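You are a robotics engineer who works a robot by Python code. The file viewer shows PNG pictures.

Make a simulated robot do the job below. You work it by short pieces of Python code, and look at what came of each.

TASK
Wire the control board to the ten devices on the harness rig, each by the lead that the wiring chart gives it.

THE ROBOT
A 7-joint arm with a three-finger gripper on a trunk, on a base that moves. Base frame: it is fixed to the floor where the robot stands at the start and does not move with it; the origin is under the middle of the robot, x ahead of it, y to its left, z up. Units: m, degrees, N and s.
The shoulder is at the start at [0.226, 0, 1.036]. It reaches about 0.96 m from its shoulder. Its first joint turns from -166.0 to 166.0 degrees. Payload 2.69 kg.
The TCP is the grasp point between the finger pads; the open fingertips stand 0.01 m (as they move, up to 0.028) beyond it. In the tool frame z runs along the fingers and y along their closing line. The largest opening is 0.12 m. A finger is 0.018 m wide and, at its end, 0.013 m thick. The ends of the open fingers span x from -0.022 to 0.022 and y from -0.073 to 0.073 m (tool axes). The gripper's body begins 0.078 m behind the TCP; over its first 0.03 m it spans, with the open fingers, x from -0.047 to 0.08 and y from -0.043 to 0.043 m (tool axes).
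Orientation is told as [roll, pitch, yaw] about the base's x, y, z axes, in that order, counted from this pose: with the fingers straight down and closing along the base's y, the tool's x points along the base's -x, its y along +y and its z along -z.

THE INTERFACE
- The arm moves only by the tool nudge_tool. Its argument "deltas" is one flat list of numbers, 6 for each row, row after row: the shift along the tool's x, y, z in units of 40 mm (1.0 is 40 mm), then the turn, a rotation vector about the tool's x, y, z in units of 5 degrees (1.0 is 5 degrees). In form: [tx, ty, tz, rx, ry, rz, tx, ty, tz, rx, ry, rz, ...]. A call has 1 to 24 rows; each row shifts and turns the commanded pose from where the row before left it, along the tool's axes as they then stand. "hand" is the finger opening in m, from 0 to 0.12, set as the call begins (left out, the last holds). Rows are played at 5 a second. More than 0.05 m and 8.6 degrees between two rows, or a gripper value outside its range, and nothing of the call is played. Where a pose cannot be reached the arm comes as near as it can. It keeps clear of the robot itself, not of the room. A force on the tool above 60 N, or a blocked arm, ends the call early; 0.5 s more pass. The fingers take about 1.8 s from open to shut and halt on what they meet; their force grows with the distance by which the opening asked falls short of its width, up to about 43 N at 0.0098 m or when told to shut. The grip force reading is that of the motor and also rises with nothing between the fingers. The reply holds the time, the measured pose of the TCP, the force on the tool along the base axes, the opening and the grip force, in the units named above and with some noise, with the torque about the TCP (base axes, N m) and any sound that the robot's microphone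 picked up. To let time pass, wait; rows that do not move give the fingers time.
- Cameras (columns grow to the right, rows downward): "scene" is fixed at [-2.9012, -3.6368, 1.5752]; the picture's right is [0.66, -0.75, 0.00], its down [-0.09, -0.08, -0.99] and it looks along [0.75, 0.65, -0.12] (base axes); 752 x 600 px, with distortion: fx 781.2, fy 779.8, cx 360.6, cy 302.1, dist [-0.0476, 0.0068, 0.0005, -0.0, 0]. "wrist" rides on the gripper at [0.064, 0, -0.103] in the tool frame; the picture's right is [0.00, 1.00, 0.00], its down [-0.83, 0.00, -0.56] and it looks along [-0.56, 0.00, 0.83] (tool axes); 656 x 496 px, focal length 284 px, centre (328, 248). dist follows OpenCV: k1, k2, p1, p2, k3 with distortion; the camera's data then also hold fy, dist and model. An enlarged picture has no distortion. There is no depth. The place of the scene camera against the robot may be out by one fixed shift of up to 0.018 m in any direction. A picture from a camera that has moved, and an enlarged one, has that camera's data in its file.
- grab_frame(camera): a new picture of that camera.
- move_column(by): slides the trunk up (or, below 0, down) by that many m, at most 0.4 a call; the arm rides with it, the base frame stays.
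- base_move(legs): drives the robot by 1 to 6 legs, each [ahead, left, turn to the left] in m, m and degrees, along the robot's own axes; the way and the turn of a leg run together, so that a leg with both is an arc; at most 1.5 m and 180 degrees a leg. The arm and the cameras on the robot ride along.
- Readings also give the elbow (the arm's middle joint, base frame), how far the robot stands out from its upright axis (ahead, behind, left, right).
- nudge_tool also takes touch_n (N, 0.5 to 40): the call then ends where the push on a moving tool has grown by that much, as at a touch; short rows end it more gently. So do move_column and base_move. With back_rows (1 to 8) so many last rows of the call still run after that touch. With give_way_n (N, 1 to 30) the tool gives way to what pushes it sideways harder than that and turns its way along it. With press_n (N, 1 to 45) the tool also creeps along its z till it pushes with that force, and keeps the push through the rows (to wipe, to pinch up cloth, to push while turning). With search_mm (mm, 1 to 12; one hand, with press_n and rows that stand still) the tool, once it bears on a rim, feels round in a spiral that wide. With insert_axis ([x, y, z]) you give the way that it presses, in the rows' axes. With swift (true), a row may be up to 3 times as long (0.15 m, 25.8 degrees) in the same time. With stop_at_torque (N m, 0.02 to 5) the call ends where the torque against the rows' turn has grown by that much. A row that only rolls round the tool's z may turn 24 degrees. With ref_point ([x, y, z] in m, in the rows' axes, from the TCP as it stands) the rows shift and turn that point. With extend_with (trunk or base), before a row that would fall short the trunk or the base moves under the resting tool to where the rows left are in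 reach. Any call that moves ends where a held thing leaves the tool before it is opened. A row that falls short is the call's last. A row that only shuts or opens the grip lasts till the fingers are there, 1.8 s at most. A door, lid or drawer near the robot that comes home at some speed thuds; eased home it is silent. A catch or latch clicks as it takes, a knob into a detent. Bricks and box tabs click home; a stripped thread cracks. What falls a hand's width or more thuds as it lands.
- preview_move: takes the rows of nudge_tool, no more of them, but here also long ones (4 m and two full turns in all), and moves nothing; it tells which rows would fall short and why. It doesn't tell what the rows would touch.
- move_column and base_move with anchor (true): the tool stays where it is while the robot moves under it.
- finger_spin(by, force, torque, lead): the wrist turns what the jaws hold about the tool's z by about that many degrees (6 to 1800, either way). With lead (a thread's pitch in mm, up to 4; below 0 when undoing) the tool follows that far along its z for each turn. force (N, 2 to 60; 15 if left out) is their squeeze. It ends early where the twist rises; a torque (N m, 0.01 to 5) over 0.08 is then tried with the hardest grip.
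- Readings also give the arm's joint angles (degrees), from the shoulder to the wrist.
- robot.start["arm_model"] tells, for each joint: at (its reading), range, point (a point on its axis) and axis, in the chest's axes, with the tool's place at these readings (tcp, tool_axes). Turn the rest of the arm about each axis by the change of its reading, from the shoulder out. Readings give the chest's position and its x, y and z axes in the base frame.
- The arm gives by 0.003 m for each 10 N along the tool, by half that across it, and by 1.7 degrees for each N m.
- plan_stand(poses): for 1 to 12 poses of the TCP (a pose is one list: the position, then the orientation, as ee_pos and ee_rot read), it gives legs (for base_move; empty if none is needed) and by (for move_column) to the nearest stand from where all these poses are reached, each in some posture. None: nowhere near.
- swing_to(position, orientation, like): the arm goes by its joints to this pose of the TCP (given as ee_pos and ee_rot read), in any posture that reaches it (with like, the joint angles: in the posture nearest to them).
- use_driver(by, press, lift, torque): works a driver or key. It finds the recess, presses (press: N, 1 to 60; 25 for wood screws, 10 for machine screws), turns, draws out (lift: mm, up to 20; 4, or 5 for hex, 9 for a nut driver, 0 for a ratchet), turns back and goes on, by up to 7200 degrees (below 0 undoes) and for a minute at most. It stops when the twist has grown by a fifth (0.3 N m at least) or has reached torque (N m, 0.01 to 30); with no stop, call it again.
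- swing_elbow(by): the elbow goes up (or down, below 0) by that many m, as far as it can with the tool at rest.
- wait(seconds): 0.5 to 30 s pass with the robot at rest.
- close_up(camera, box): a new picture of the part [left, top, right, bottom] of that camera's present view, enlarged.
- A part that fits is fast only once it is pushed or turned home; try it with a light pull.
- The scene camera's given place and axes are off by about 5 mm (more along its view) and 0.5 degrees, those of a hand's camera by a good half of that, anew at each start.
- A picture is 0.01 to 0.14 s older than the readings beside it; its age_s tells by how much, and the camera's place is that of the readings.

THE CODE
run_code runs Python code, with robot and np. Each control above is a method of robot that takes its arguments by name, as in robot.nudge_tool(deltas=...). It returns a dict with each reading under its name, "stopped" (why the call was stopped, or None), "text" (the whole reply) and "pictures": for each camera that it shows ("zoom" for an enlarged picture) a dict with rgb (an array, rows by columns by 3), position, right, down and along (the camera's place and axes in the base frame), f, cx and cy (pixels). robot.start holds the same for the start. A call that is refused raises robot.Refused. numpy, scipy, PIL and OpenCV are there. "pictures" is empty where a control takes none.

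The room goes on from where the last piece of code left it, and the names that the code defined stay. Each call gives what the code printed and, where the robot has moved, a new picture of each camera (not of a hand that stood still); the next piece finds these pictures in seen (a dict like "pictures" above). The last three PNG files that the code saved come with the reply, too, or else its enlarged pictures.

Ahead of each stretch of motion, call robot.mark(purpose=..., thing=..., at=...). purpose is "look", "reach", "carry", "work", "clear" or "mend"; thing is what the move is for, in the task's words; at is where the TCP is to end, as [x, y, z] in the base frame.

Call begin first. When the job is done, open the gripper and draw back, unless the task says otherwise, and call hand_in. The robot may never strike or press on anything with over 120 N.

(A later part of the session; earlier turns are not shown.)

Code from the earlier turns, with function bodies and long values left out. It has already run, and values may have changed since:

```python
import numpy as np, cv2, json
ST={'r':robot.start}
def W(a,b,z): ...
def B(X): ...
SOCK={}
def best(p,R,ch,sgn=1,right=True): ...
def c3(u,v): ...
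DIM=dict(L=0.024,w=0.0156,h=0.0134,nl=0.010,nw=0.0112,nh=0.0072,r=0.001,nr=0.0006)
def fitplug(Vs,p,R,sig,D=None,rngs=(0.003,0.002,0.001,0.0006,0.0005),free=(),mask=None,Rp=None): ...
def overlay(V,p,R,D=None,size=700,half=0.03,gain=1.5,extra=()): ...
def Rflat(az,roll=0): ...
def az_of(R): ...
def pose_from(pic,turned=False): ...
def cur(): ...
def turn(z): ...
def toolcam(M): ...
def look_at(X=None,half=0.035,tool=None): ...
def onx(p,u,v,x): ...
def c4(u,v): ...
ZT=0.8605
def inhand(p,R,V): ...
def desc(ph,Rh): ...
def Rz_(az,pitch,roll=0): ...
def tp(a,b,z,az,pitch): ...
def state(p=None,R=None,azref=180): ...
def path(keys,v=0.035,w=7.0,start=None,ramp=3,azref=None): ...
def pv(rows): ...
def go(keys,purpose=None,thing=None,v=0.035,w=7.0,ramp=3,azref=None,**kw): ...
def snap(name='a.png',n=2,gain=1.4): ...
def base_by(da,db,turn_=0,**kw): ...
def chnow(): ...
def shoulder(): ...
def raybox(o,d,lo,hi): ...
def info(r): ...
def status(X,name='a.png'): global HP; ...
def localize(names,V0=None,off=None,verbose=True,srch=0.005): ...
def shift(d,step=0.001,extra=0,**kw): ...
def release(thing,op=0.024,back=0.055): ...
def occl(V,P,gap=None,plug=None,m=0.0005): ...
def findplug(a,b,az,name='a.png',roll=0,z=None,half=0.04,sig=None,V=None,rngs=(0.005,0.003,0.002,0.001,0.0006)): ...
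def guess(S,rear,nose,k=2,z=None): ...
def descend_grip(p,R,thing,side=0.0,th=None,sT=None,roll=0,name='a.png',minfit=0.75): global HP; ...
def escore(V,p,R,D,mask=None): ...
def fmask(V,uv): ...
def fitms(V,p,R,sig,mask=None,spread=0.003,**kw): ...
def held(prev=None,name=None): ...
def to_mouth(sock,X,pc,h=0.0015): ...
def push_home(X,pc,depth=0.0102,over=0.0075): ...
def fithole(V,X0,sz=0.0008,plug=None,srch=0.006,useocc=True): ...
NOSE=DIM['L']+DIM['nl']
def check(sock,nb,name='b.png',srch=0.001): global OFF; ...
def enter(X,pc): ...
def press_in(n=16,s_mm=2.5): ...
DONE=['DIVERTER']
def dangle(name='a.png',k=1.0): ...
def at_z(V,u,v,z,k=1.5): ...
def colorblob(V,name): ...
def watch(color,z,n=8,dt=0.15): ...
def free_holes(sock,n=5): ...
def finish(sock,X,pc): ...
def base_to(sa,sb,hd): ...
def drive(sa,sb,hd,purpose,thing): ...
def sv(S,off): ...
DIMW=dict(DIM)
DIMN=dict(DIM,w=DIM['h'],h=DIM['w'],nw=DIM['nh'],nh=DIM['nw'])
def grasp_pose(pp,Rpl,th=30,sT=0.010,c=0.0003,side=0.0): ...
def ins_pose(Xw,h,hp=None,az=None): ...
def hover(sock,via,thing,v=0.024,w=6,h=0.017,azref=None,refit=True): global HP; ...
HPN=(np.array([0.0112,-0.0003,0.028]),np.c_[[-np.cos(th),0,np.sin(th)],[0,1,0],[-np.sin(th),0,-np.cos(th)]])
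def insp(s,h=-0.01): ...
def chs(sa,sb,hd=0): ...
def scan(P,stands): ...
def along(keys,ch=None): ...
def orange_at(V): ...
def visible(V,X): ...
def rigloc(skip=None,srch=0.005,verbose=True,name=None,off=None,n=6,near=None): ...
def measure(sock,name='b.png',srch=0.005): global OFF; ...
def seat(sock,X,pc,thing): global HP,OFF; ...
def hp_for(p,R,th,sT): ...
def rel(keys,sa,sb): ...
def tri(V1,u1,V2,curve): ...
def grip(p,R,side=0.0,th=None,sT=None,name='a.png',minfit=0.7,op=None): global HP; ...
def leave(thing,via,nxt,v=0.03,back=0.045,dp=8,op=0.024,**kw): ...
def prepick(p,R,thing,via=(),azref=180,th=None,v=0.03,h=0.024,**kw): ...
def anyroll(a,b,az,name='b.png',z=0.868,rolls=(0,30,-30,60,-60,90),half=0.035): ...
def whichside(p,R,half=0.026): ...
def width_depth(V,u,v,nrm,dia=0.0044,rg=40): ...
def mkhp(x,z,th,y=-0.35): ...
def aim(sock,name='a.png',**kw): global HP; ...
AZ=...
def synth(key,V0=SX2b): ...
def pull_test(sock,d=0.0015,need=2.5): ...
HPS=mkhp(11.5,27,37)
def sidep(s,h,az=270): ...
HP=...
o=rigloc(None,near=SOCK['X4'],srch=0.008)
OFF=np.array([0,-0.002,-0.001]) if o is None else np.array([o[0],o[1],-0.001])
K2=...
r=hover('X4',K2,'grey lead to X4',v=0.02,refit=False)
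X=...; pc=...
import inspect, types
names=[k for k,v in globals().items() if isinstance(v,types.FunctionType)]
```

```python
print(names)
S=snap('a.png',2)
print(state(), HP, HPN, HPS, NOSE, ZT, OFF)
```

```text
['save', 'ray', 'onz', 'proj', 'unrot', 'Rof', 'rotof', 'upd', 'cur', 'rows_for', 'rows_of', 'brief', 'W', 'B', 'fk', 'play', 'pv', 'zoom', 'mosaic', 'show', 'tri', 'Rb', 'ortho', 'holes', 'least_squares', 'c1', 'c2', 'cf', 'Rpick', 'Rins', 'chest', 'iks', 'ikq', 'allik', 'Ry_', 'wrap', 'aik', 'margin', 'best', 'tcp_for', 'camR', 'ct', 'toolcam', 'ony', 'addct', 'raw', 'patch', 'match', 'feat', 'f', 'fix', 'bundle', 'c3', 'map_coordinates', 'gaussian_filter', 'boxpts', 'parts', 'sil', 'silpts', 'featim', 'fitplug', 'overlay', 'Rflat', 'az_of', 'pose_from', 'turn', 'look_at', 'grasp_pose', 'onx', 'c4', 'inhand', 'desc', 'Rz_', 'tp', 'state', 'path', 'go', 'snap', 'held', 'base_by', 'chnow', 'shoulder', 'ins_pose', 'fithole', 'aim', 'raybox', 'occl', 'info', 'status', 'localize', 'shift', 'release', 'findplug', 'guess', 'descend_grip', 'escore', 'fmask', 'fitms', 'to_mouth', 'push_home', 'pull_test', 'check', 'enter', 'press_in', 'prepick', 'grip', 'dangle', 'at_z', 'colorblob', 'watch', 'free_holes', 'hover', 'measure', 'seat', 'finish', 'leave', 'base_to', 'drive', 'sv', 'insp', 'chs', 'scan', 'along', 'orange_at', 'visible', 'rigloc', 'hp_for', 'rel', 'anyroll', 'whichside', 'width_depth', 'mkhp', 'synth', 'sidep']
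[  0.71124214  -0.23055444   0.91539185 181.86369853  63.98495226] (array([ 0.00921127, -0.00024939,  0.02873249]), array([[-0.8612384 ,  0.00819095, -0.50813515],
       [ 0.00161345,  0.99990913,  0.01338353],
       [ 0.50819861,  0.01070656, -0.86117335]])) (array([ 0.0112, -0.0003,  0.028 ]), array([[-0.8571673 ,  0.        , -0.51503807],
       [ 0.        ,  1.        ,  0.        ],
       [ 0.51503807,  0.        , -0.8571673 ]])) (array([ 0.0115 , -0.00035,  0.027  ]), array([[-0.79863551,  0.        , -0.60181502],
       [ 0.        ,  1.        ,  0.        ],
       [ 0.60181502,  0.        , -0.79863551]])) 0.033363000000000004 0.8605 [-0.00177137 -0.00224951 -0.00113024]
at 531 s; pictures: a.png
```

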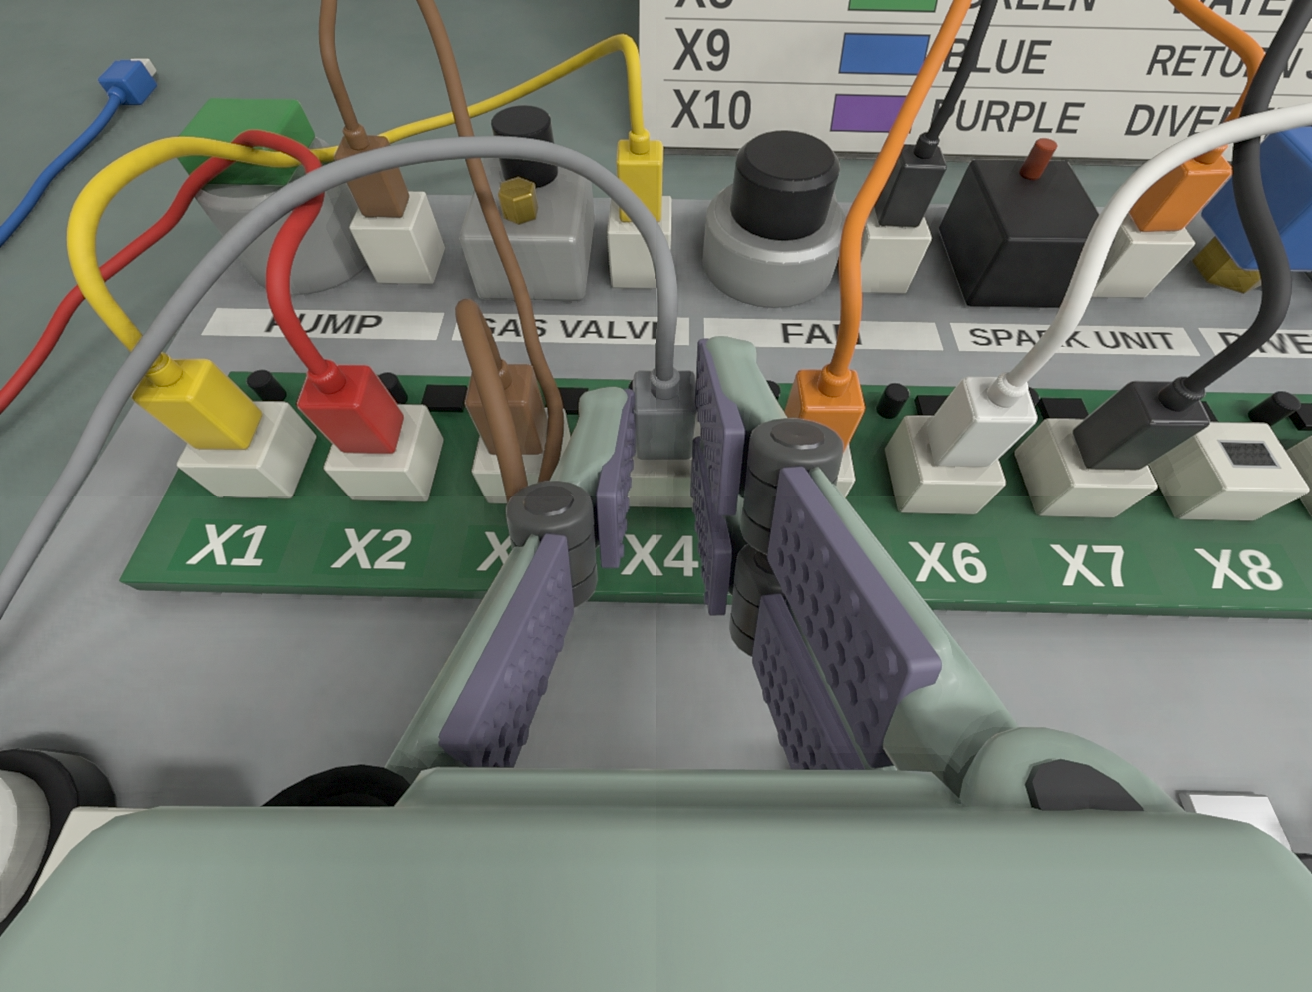

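```python
via=[(0.635,-0.20,0.985,178,42),(0.595,-0.11,1.02,168,12),(0.585,-0.005,0.99,155,-20)]
along(via)
r=leave('grey lead',via,'grey lead, second plug',back=0.04,op=0.023)
S=snap('a.png',2)
```

```text
(0.635, -0.2, 0.985, 178, 42) 29 [90, 83, -63, 118, -103, 80, 27]
(0.595, -0.11, 1.02, 168, 12) 10 [73, 101, -62, 105, -80, 105, 47]
(0.585, -0.005, 0.99, 155, -20) 3 [55, 110, -81, 85, -53, 110, 63]
16 rows; t 537.3 tip [  0.5844  -0.0031   0.9904 155.0552 -19.947 ] F [-0.3, 0.3, -0.7] gap 0.0226 0.1 q [53.7, 107.5, -79.1, 84.6, -54.9, 111.6, 64.4]  []
at 537 s; pictures: scene, wrist, a.png
```

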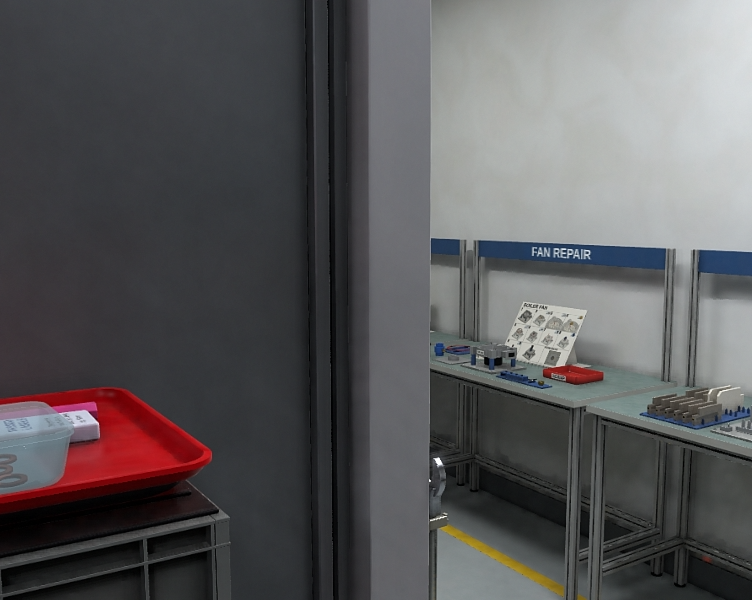

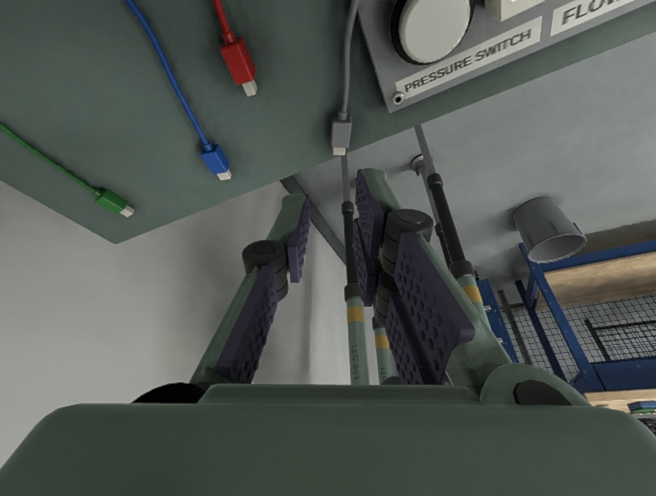

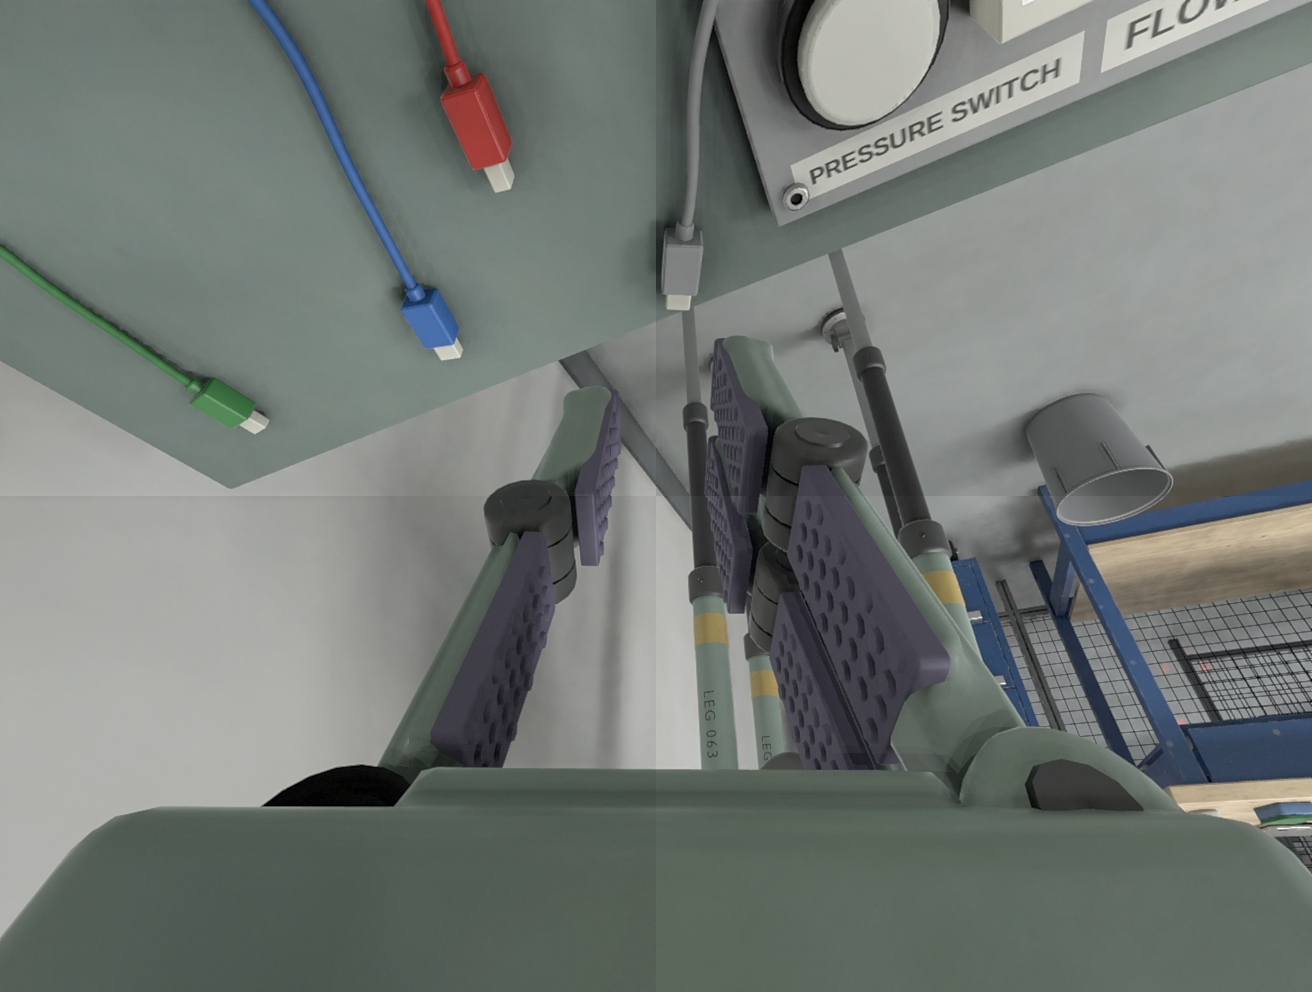

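```python
g=guess(S,(685,233),(678,305),k=1); print(g)
pG,RG,V=anyroll(*g,name='b.png')
g2=guess(S,(462,82),(502,185),k=1); print(g2)
pR,RR,V=anyroll(*g2,name='c.png')
```

```text
(np.float64(0.5657527669854374), np.float64(-0.004633047426307213), np.float64(152.4651059853092))
plug [ 0.5654 -0.004   0.8697] az 152.6 slope -2.0 roll 0.1 1.0 0.98
(np.float64(0.6452185488498373), np.float64(0.04367394687887388), np.float64(165.91044218642094))
plug [0.6449 0.0436 0.8689] az 168.7 slope 0.0 roll 90.7 1.0 1.0
at 537 s; pictures: b.png, c.png
```

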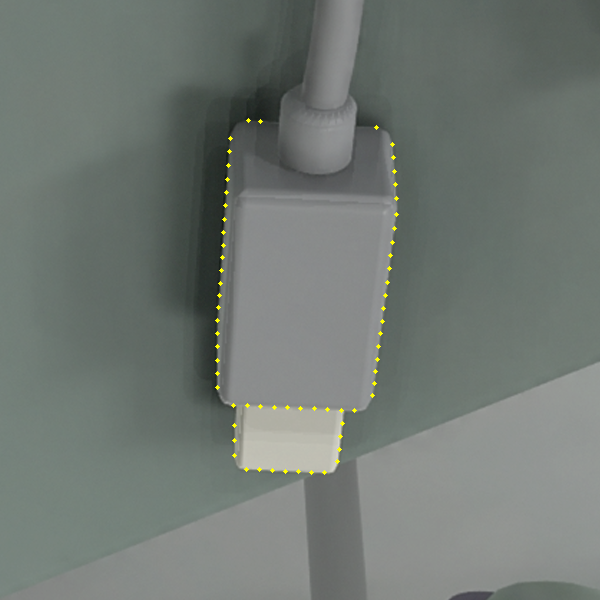

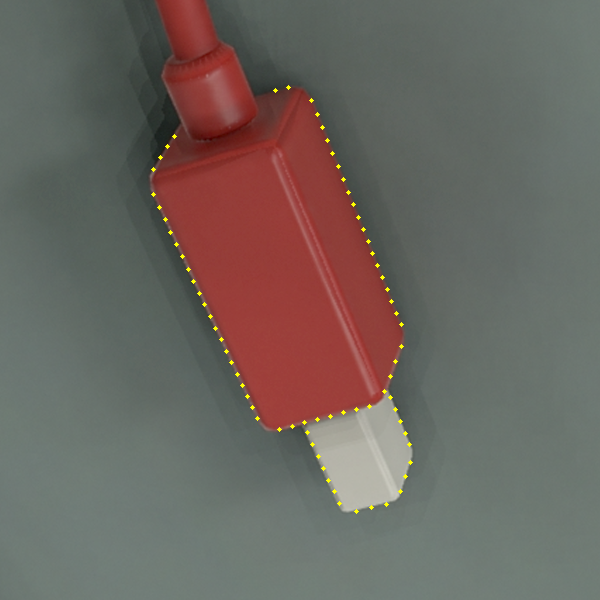

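```python
DIM.update(DIMW); AZ=180
RG=Rflat(az_of(RG))
hp,(g,Rg)=hp_for(pG,RG,32,0.0105)
print(best(g,Rg,chnow()), best(*ins_pose(W(*(SOCK['PRESSURE SWITCH']+OFF)),-0.012,hp,180),chnow()), best(*ins_pose(W(*(SOCK['PRESSURE SWITCH']+OFF)),0.035,hp,180),chnow()))
Sprev=S
r=prepick(pG,RG,'grey lead, second plug',azref=155,th=32,hand=0.027)
S=snap('a.png',2)
```

```text
(np.float64(11.412229608165049), array([ 56.12413917, 100.75684838, -92.37434079,  89.08524866, -51.10779281, 103.58777039,  62.61278634])) (np.float64(5.504207242450633), array([  48.59939843,   22.13139648,  -14.51660887,  141.49579276, -145.33412353,  105.01489332,   -5.95761556])) (np.float64(6.450982465842344), array([ 107.2769354 ,  105.65000789,  -83.72228757,  140.54901753, -121.90118417,   38.05240996,   58.14729467]))
6 rows; t 539.0 tip [  0.558   -0.0001   0.9002 152.8296 -32.3298] F [-1.3, 0.8, 0.6] gap 0.0267 0.0 q [55.4, 103.3, -91.7, 87.2, -48.5, 105.1, 62.0]  []
at 539 s; pictures: scene, wrist, a.png
```

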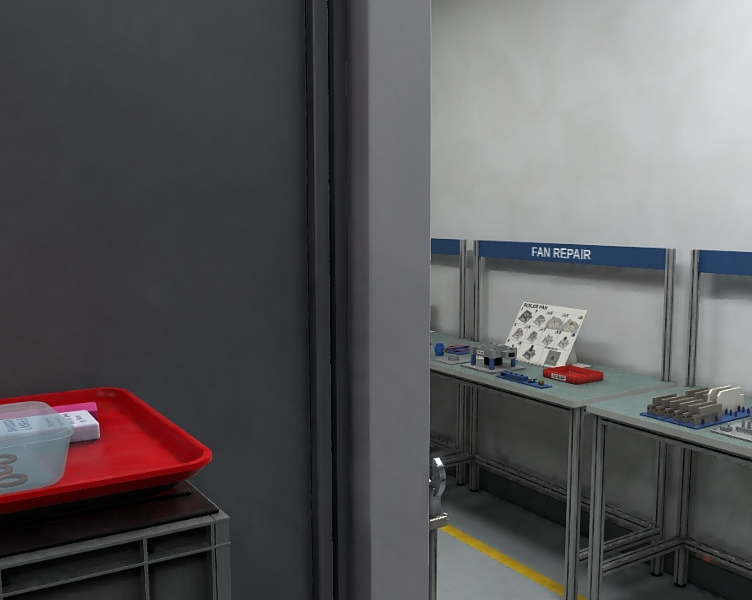

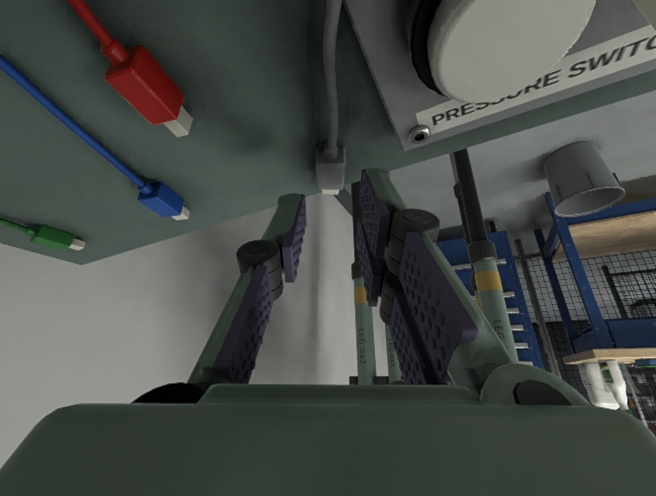

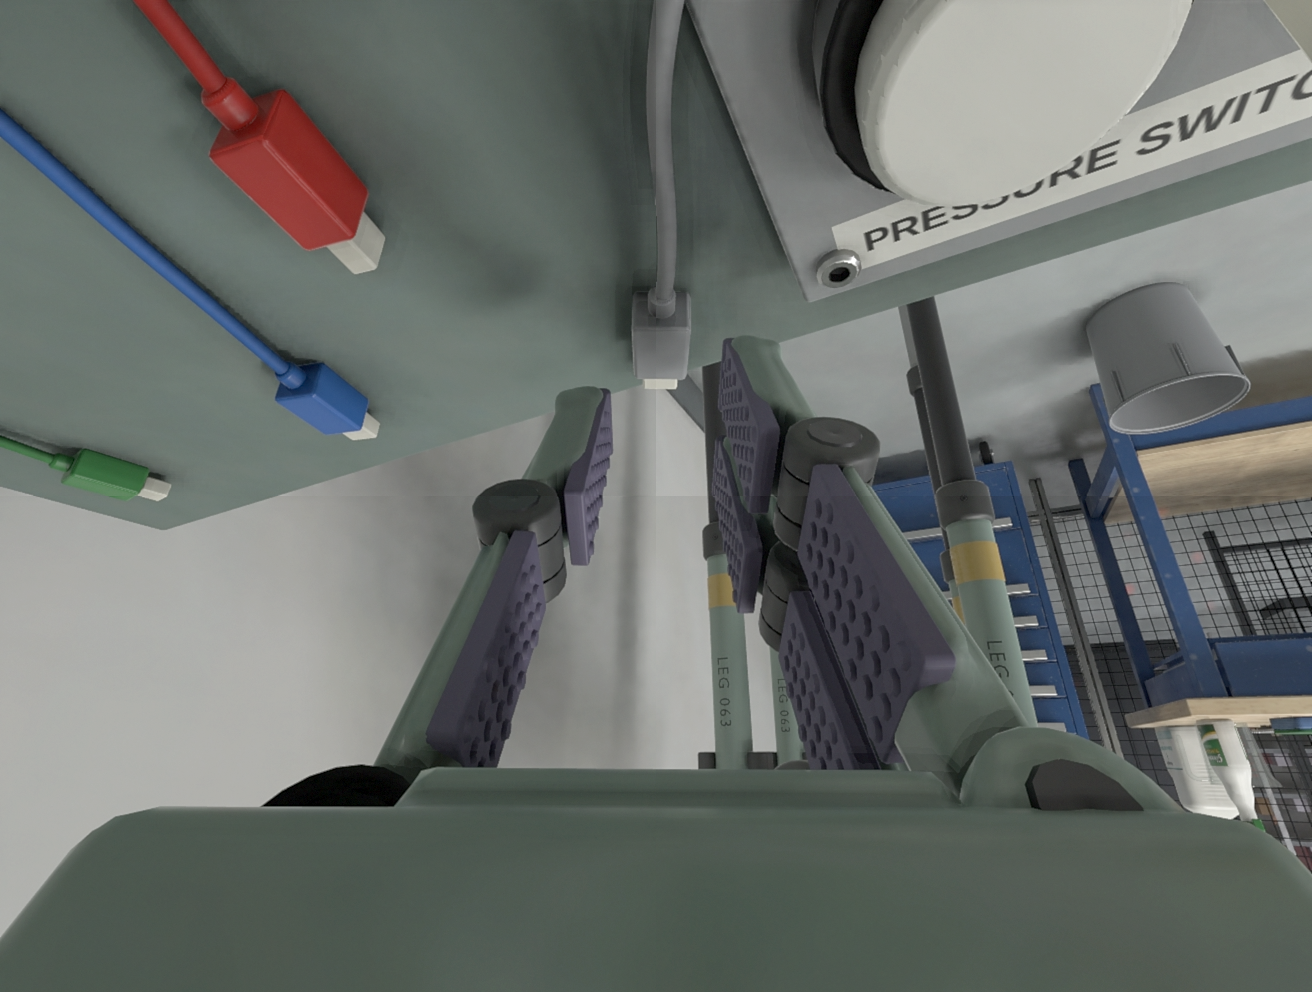

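```python
p_,R_,V=anyroll(*B(pG)[:2],az_of(RG),name='b.png',rolls=(0,30,-30))
ok=grip(p_,Rflat(az_of(R_)),th=32,sT=0.0105); print(ok, state(), ST['r']['wrist_force'])
```

```text
plug [ 0.5664 -0.0031  0.8702] az 152.5 slope -1.3 roll 0.2 0.96 0.91
to go [ -1.7   2.4 -26.5] turn 0.4 fit 0.96 0.94 plug [ 0.5662 -0.0029  0.87  ] up [-0.02  0.    1.  ]
 F [0.39, -0.03, 0.49]
left: along -1.9 across 1.1 z -0.4 0.98 0.75 {'pos': [12.9, 1.2, 25.6], 'theta': np.float64(32.9), 'yaw': np.float64(0.3), 'roll': np.float64(-0.5)}
({'time_s': 541.9, 'wrist_force': [-1.0, -0.1, 0.0], 'mean force': [-0.08, 0.07, 0.05], 'moment': [-0.01, 0.06, 0.0], 'finger_gap': 0.0159, 'grip_force': 37.9}, [])
in hand {'pos': [12.9, -0.3, 25.5], 'theta': np.float64(32.5), 'yaw': np.float64(0.8), 'roll': np.float64(0.0)} 0.96 0.75
True [  0.55553188   0.0039356    0.87403449 152.10136745 -31.64010298] [-1.0, -0.1, 0.0]
at 542 s; pictures: scene, wrist, b.png, a.png
```

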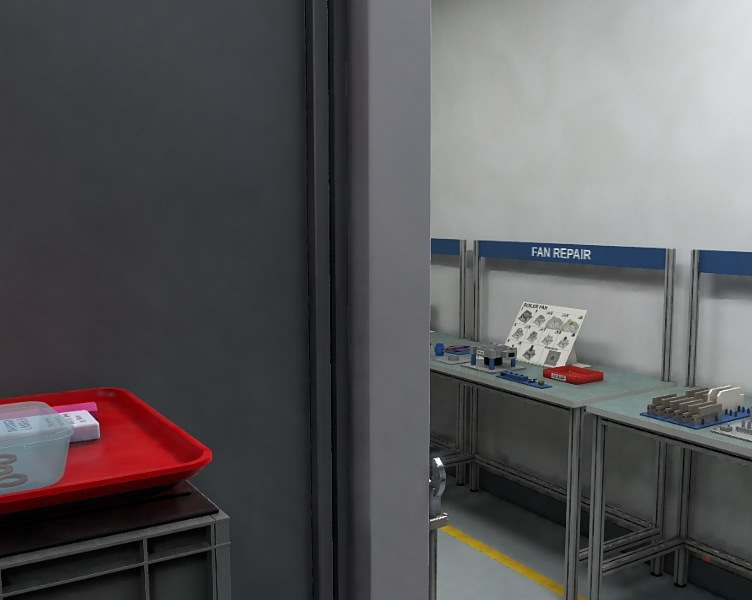

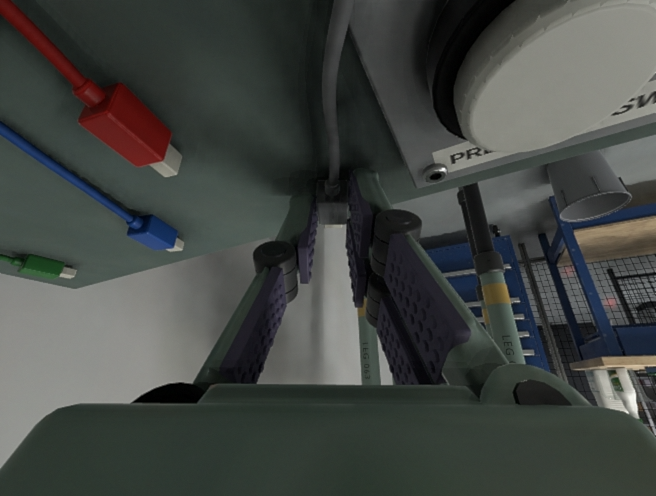

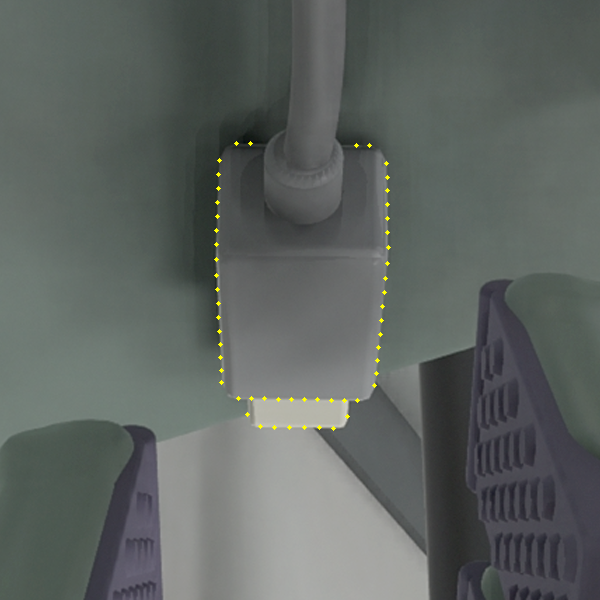

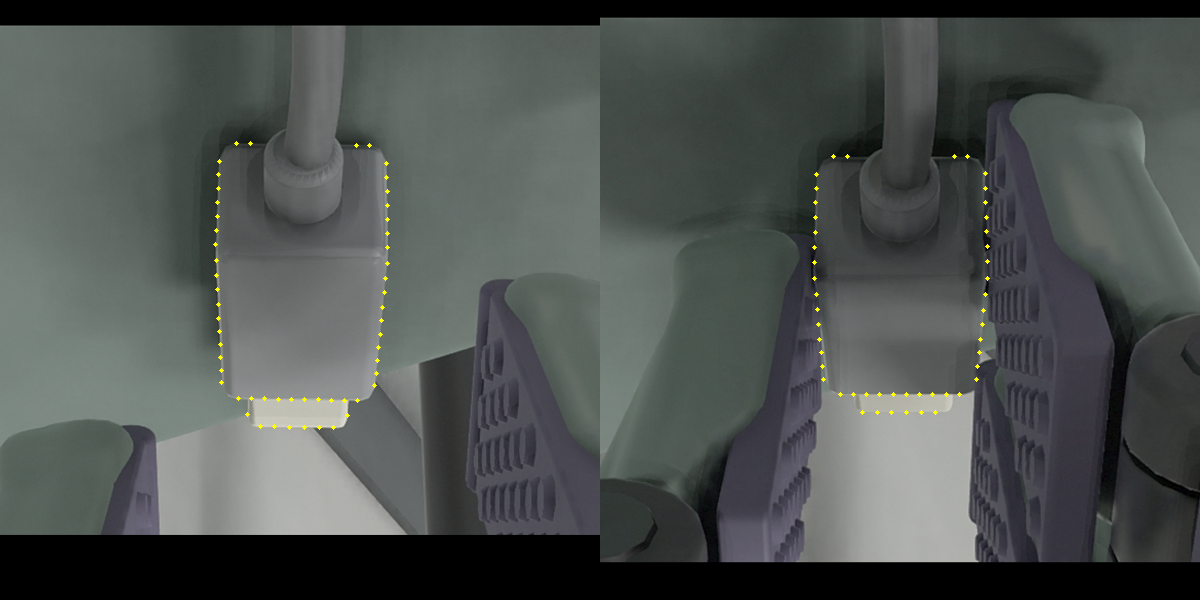

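```python
via=[(0.558,-0.002,0.915,154,-26),(0.572,-0.045,0.975,165,8),(0.594,-0.100,0.985,177,44)]
along(via)
r=hover('PRESSURE SWITCH',via,'grey lead',azref=165,refit=False)
if r is not None:
    HP=held(name='c.png'); S=snap('a.png',2); X,pc=measure('PRESSURE SWITCH')
```

```text
(0.558, -0.002, 0.915, 154, -26) 9 [58, 104, -87, 92, -53, 105, 64]
(0.572, -0.045, 0.975, 165, 8) 12 [69, 101, -66, 113, -78, 103, 62]
(0.594, -0.1, 0.985, 177, 44) 12 [95, 99, -68, 135, -101, 69, 50]
20 rows; t 546.4 tip [  0.6028  -0.1246   0.9343 180.9475  57.4054] F [0.0, 0.2, -0.6] gap 0.0159 43.1 q [103.5, 82.9, -79.5, 140.8, -122.9, 56.5, 43.6]  []
in hand {'pos': [12.2, -0.3, 27.3], 'theta': np.float64(31.8), 'yaw': np.float64(0.9), 'roll': np.float64(-0.3)} 0.92 0.86
offset mm [-0.4 -2.  -1.9] sd/0.1mm [0.11 0.11 0.14] [('FLOW SENSOR', 1.0, 0.28), ('X1', 0.71, 0.17), ('X2', 0.97, 0.45), ('X3', 0.92, 0.14), ('X4', 0.69, 0.5), ('X5', 1.0, 0.63)]
in hand {'pos': [12.1, -0.3, 27.6], 'theta': np.float64(31.7), 'yaw': np.float64(0.7), 'roll': np.float64(-0.2)} 0.92 | hole [ 0.6094 -0.1224  0.8991] vs map [-0.1 -2.1 -1.9] fit 0.6 | nose-hole mm [-1.  -2.3 12.3] axis [-0.015 -0.014 -1.   ]
at 546 s; pictures: scene, wrist, c.png, a.png, b.png
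```

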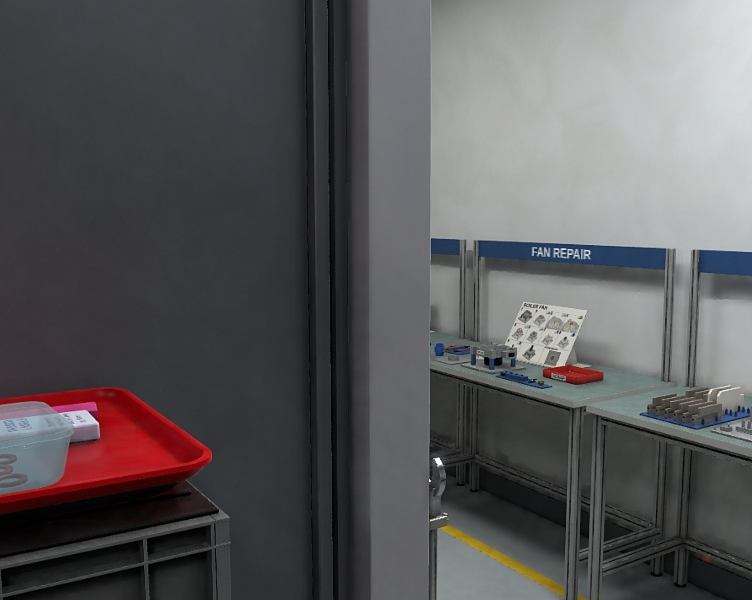

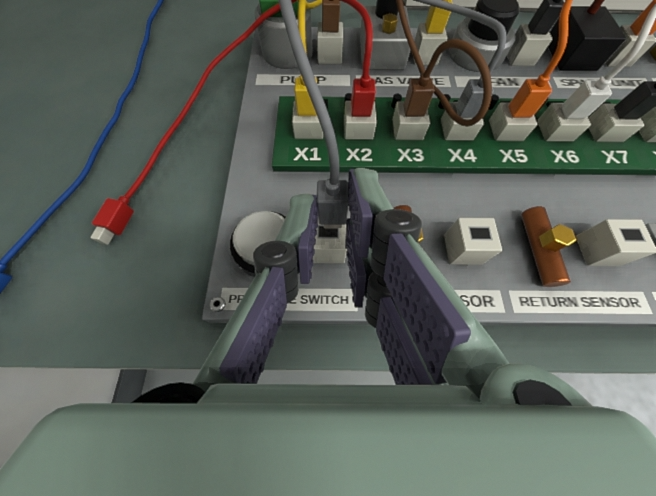

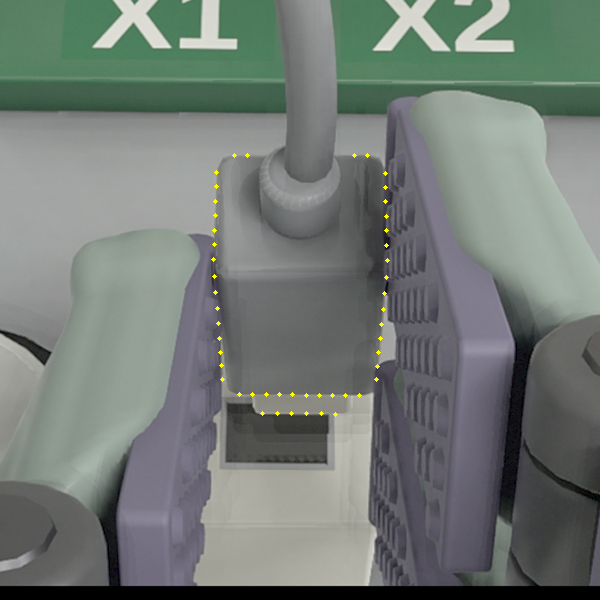

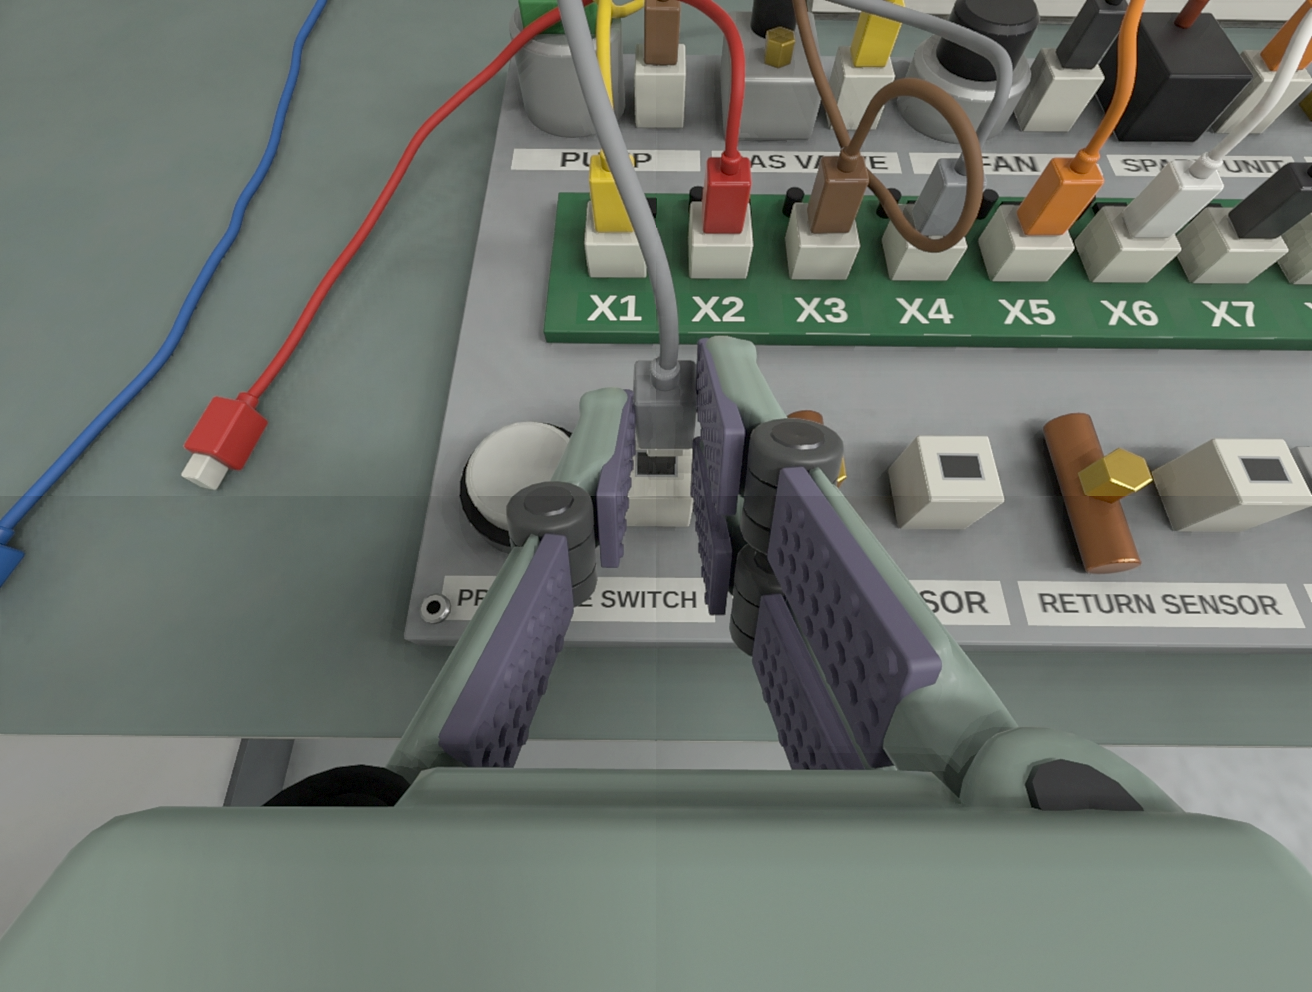

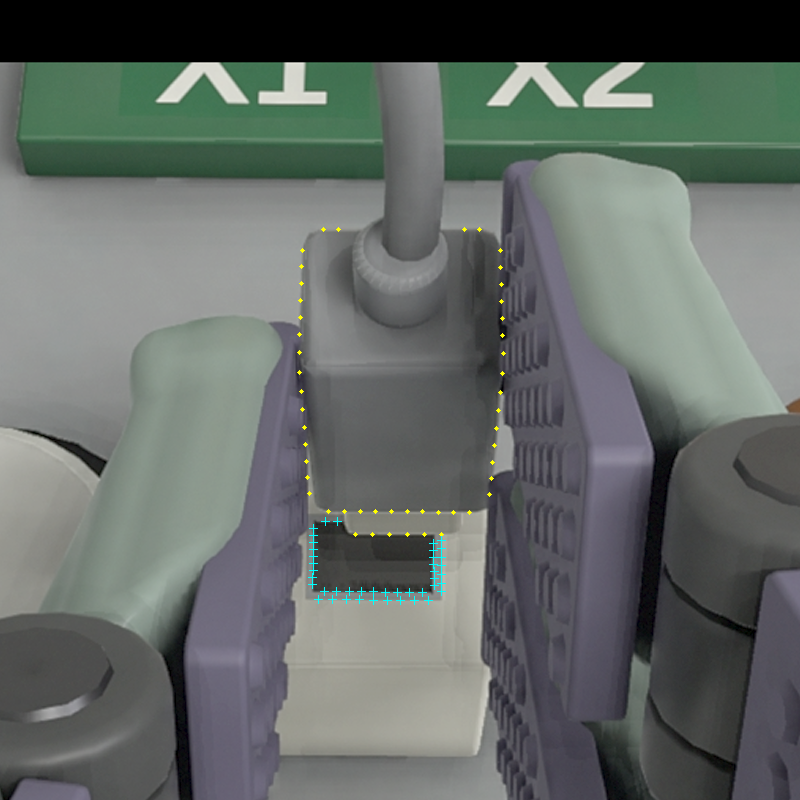

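```python
ok=seat('PRESSURE SWITCH',X,pc,'grey lead'); print(ok,DONE,state())
```

```text
offset mm [-2.8 -2.9 -0.8] sd/0.1mm [0.11 0.11 0.13] [('FLOW SENSOR', 1.0, 0.41), ('X1', 0.84, 0.29), ('X2', 0.97, 0.36), ('X3', 0.94, 0.07), ('X4', 0.57, 0.49), ('X5', 1.0, 0.63)]
in hand {'pos': [12.0, -0.3, 27.7], 'theta': np.float64(31.6), 'yaw': np.float64(0.8), 'roll': np.float64(0.0)} 0.96 | hole [ 0.607  -0.1232  0.9001] vs map [-2.5 -2.9 -0.9] fit 0.61 | nose-hole mm [ 1.  -0.6  4.9] axis [ 0.001 -0.012 -1.   ]
mouth F [0.6, -0.4, 0.3] 
({'time_s': 552.5, 'wrist_force': [-1.7, 1.1, 2.9], 'mean force': [-0.2, 0.7, 7.57], 'moment': [0.0, -0.01, 0.03], 'finger_gap': 0.0159, 'grip_force': 42.9, 'stopped': 'stopped in row 3: it sank and bears again, or is held from two sides; the commanded pose is now the measured one'}, ['the tool went since the first touch: [-0.0019, 0.0006, -0.0086]', 'heard: snap', 'stopped in row 3: it sank and bears again, or is held from two sides; the commanded pose is now the measured one']) moved [ -3.6  -0.7 -11.8]
pull: force [-1.26, 0.41, -9.52] gap 0.0159 []
SEATED PRESSURE SWITCH
True ['DIVERTER', 'X10', 'GAS VALVE', 'X7', 'FAN', 'SPARK UNIT', 'X5', 'PUMP', 'X3', 'X1', 'X2', 'X6', 'X4', 'PRESSURE SWITCH'] [  0.60214167  -0.12222921   0.91404968 182.05099281  61.96050439]
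at 554 s; pictures: scene, wrist, b.png, c.png
```

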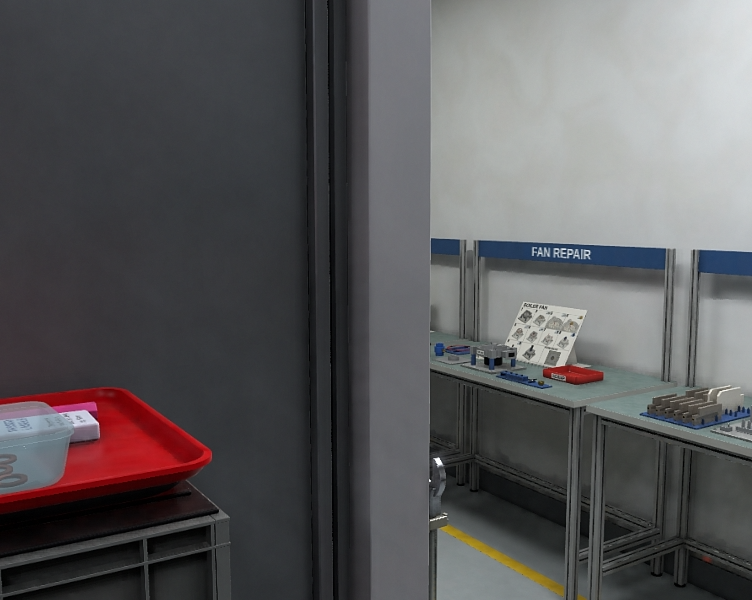

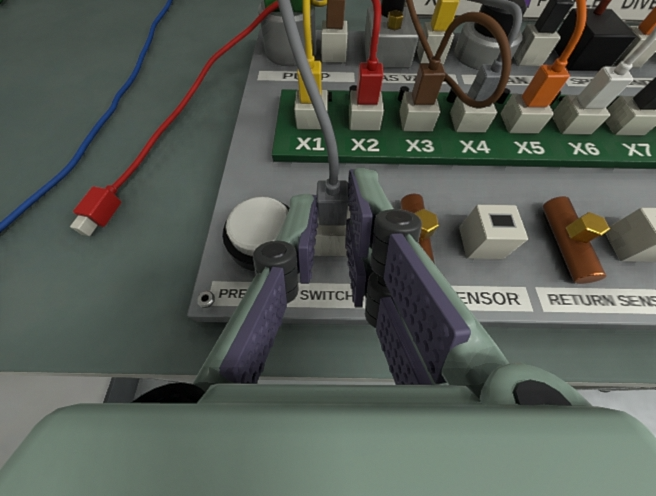

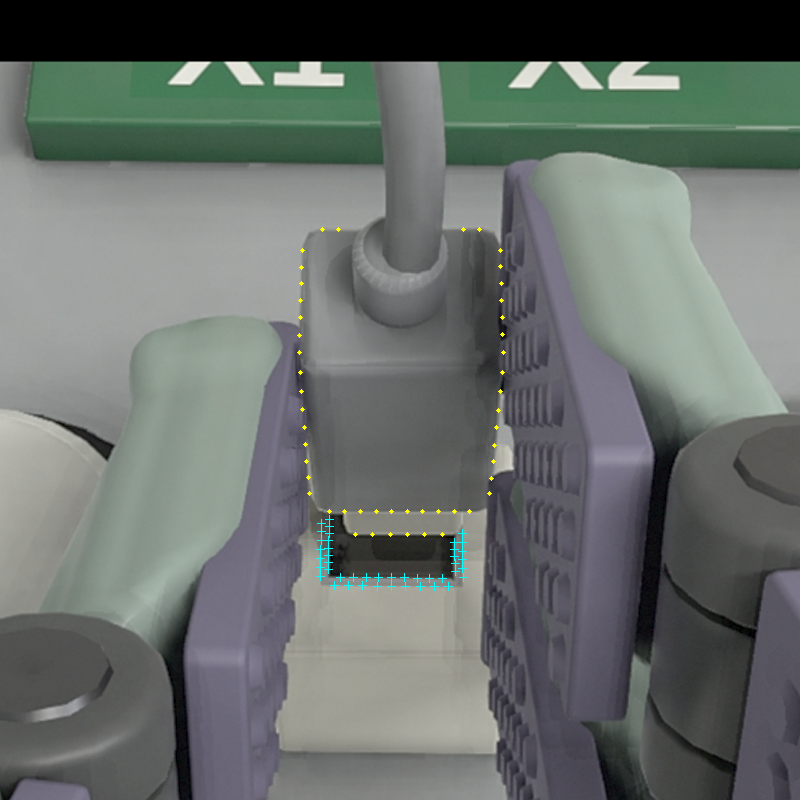

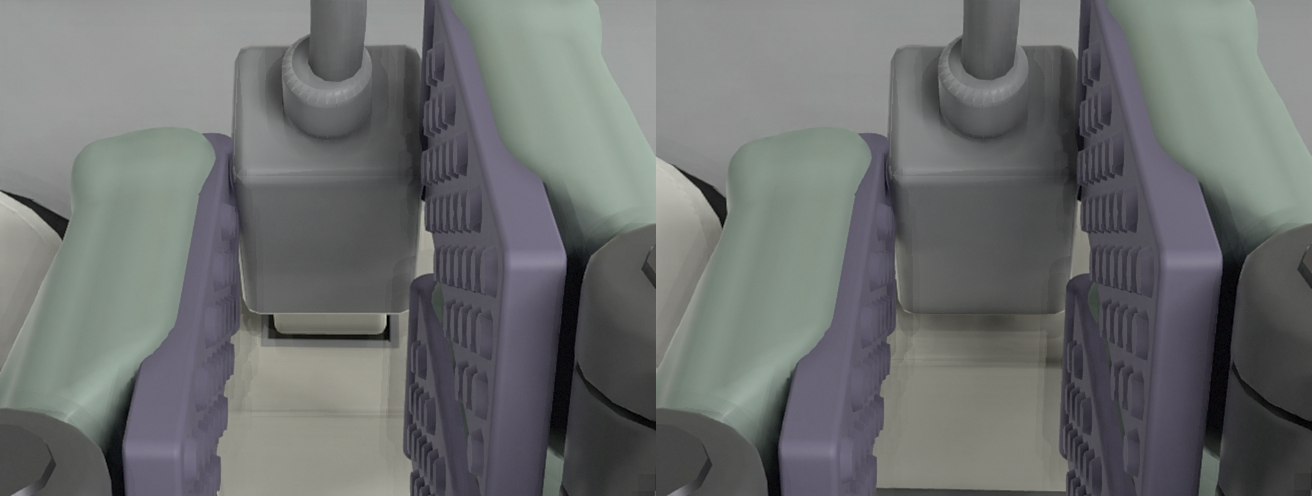

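```python
DIM.update(DIMN); RRf=Rflat(az_of(RR))
hp,(g,Rg)=hp_for(pR,RRf,37,0.0105); k=state(g,Rg,170); print(k,desc(*hp))
via=[(0.556,-0.065,0.962,178,46),(0.578,0.018,0.985,173,8),(0.622,0.047,0.95,169,-28),(k[0],k[1],k[2]+0.026,k[3],k[4])]
along(via+[tuple(k)])
r=leave('grey lead',via,'red lead, second plug',back=0.04,op=0.025)
S=snap('a.png',2)
```

```text
[  0.63463931   0.04566447   0.87352662 168.65225306 -37.        ] {'pos': [11.2, -0.0, 25.4], 'theta': np.float64(37.0), 'yaw': np.float64(0.0), 'roll': np.float64(0.0)}
(0.556, -0.065, 0.962, 178, 46) 1 [103, 109, -71, 146, -104, 56, 61]
(0.578, 0.018, 0.985, 173, 8) 10 [61, 101, -65, 112, -77, 105, 62]
(0.622, 0.047, 0.95, 169, -28) 3 [38, 110, -95, 71, -50, 112, 47]
(np.float64(0.6346393090157835), np.float64(0.04566446600103513), np.float64(0.8995266150097629), np.float64(168.6522530559401), np.float64(-37.00000000000001)) 3 [29, 110, -115, 59, -38, 111, 36]
(np.float64(0.6346393090157835), np.float64(0.04566446600103513), np.float64(0.8735266150097629), np.float64(168.6522530559401), np.float64(-37.00000000000001)) 4 [29, 109, -116, 60, -39, 109, 36]
19 rows; t 559.9 tip [  0.635    0.0474   0.9017 168.6829 -36.721 ] F [-0.4, 0.3, -0.5] gap 0.0248 0.1 q [30.3, 105.6, -105.5, 57.6, -46.0, 115.2, 39.8]  []
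at 560 s; pictures: scene, wrist, a.png
```

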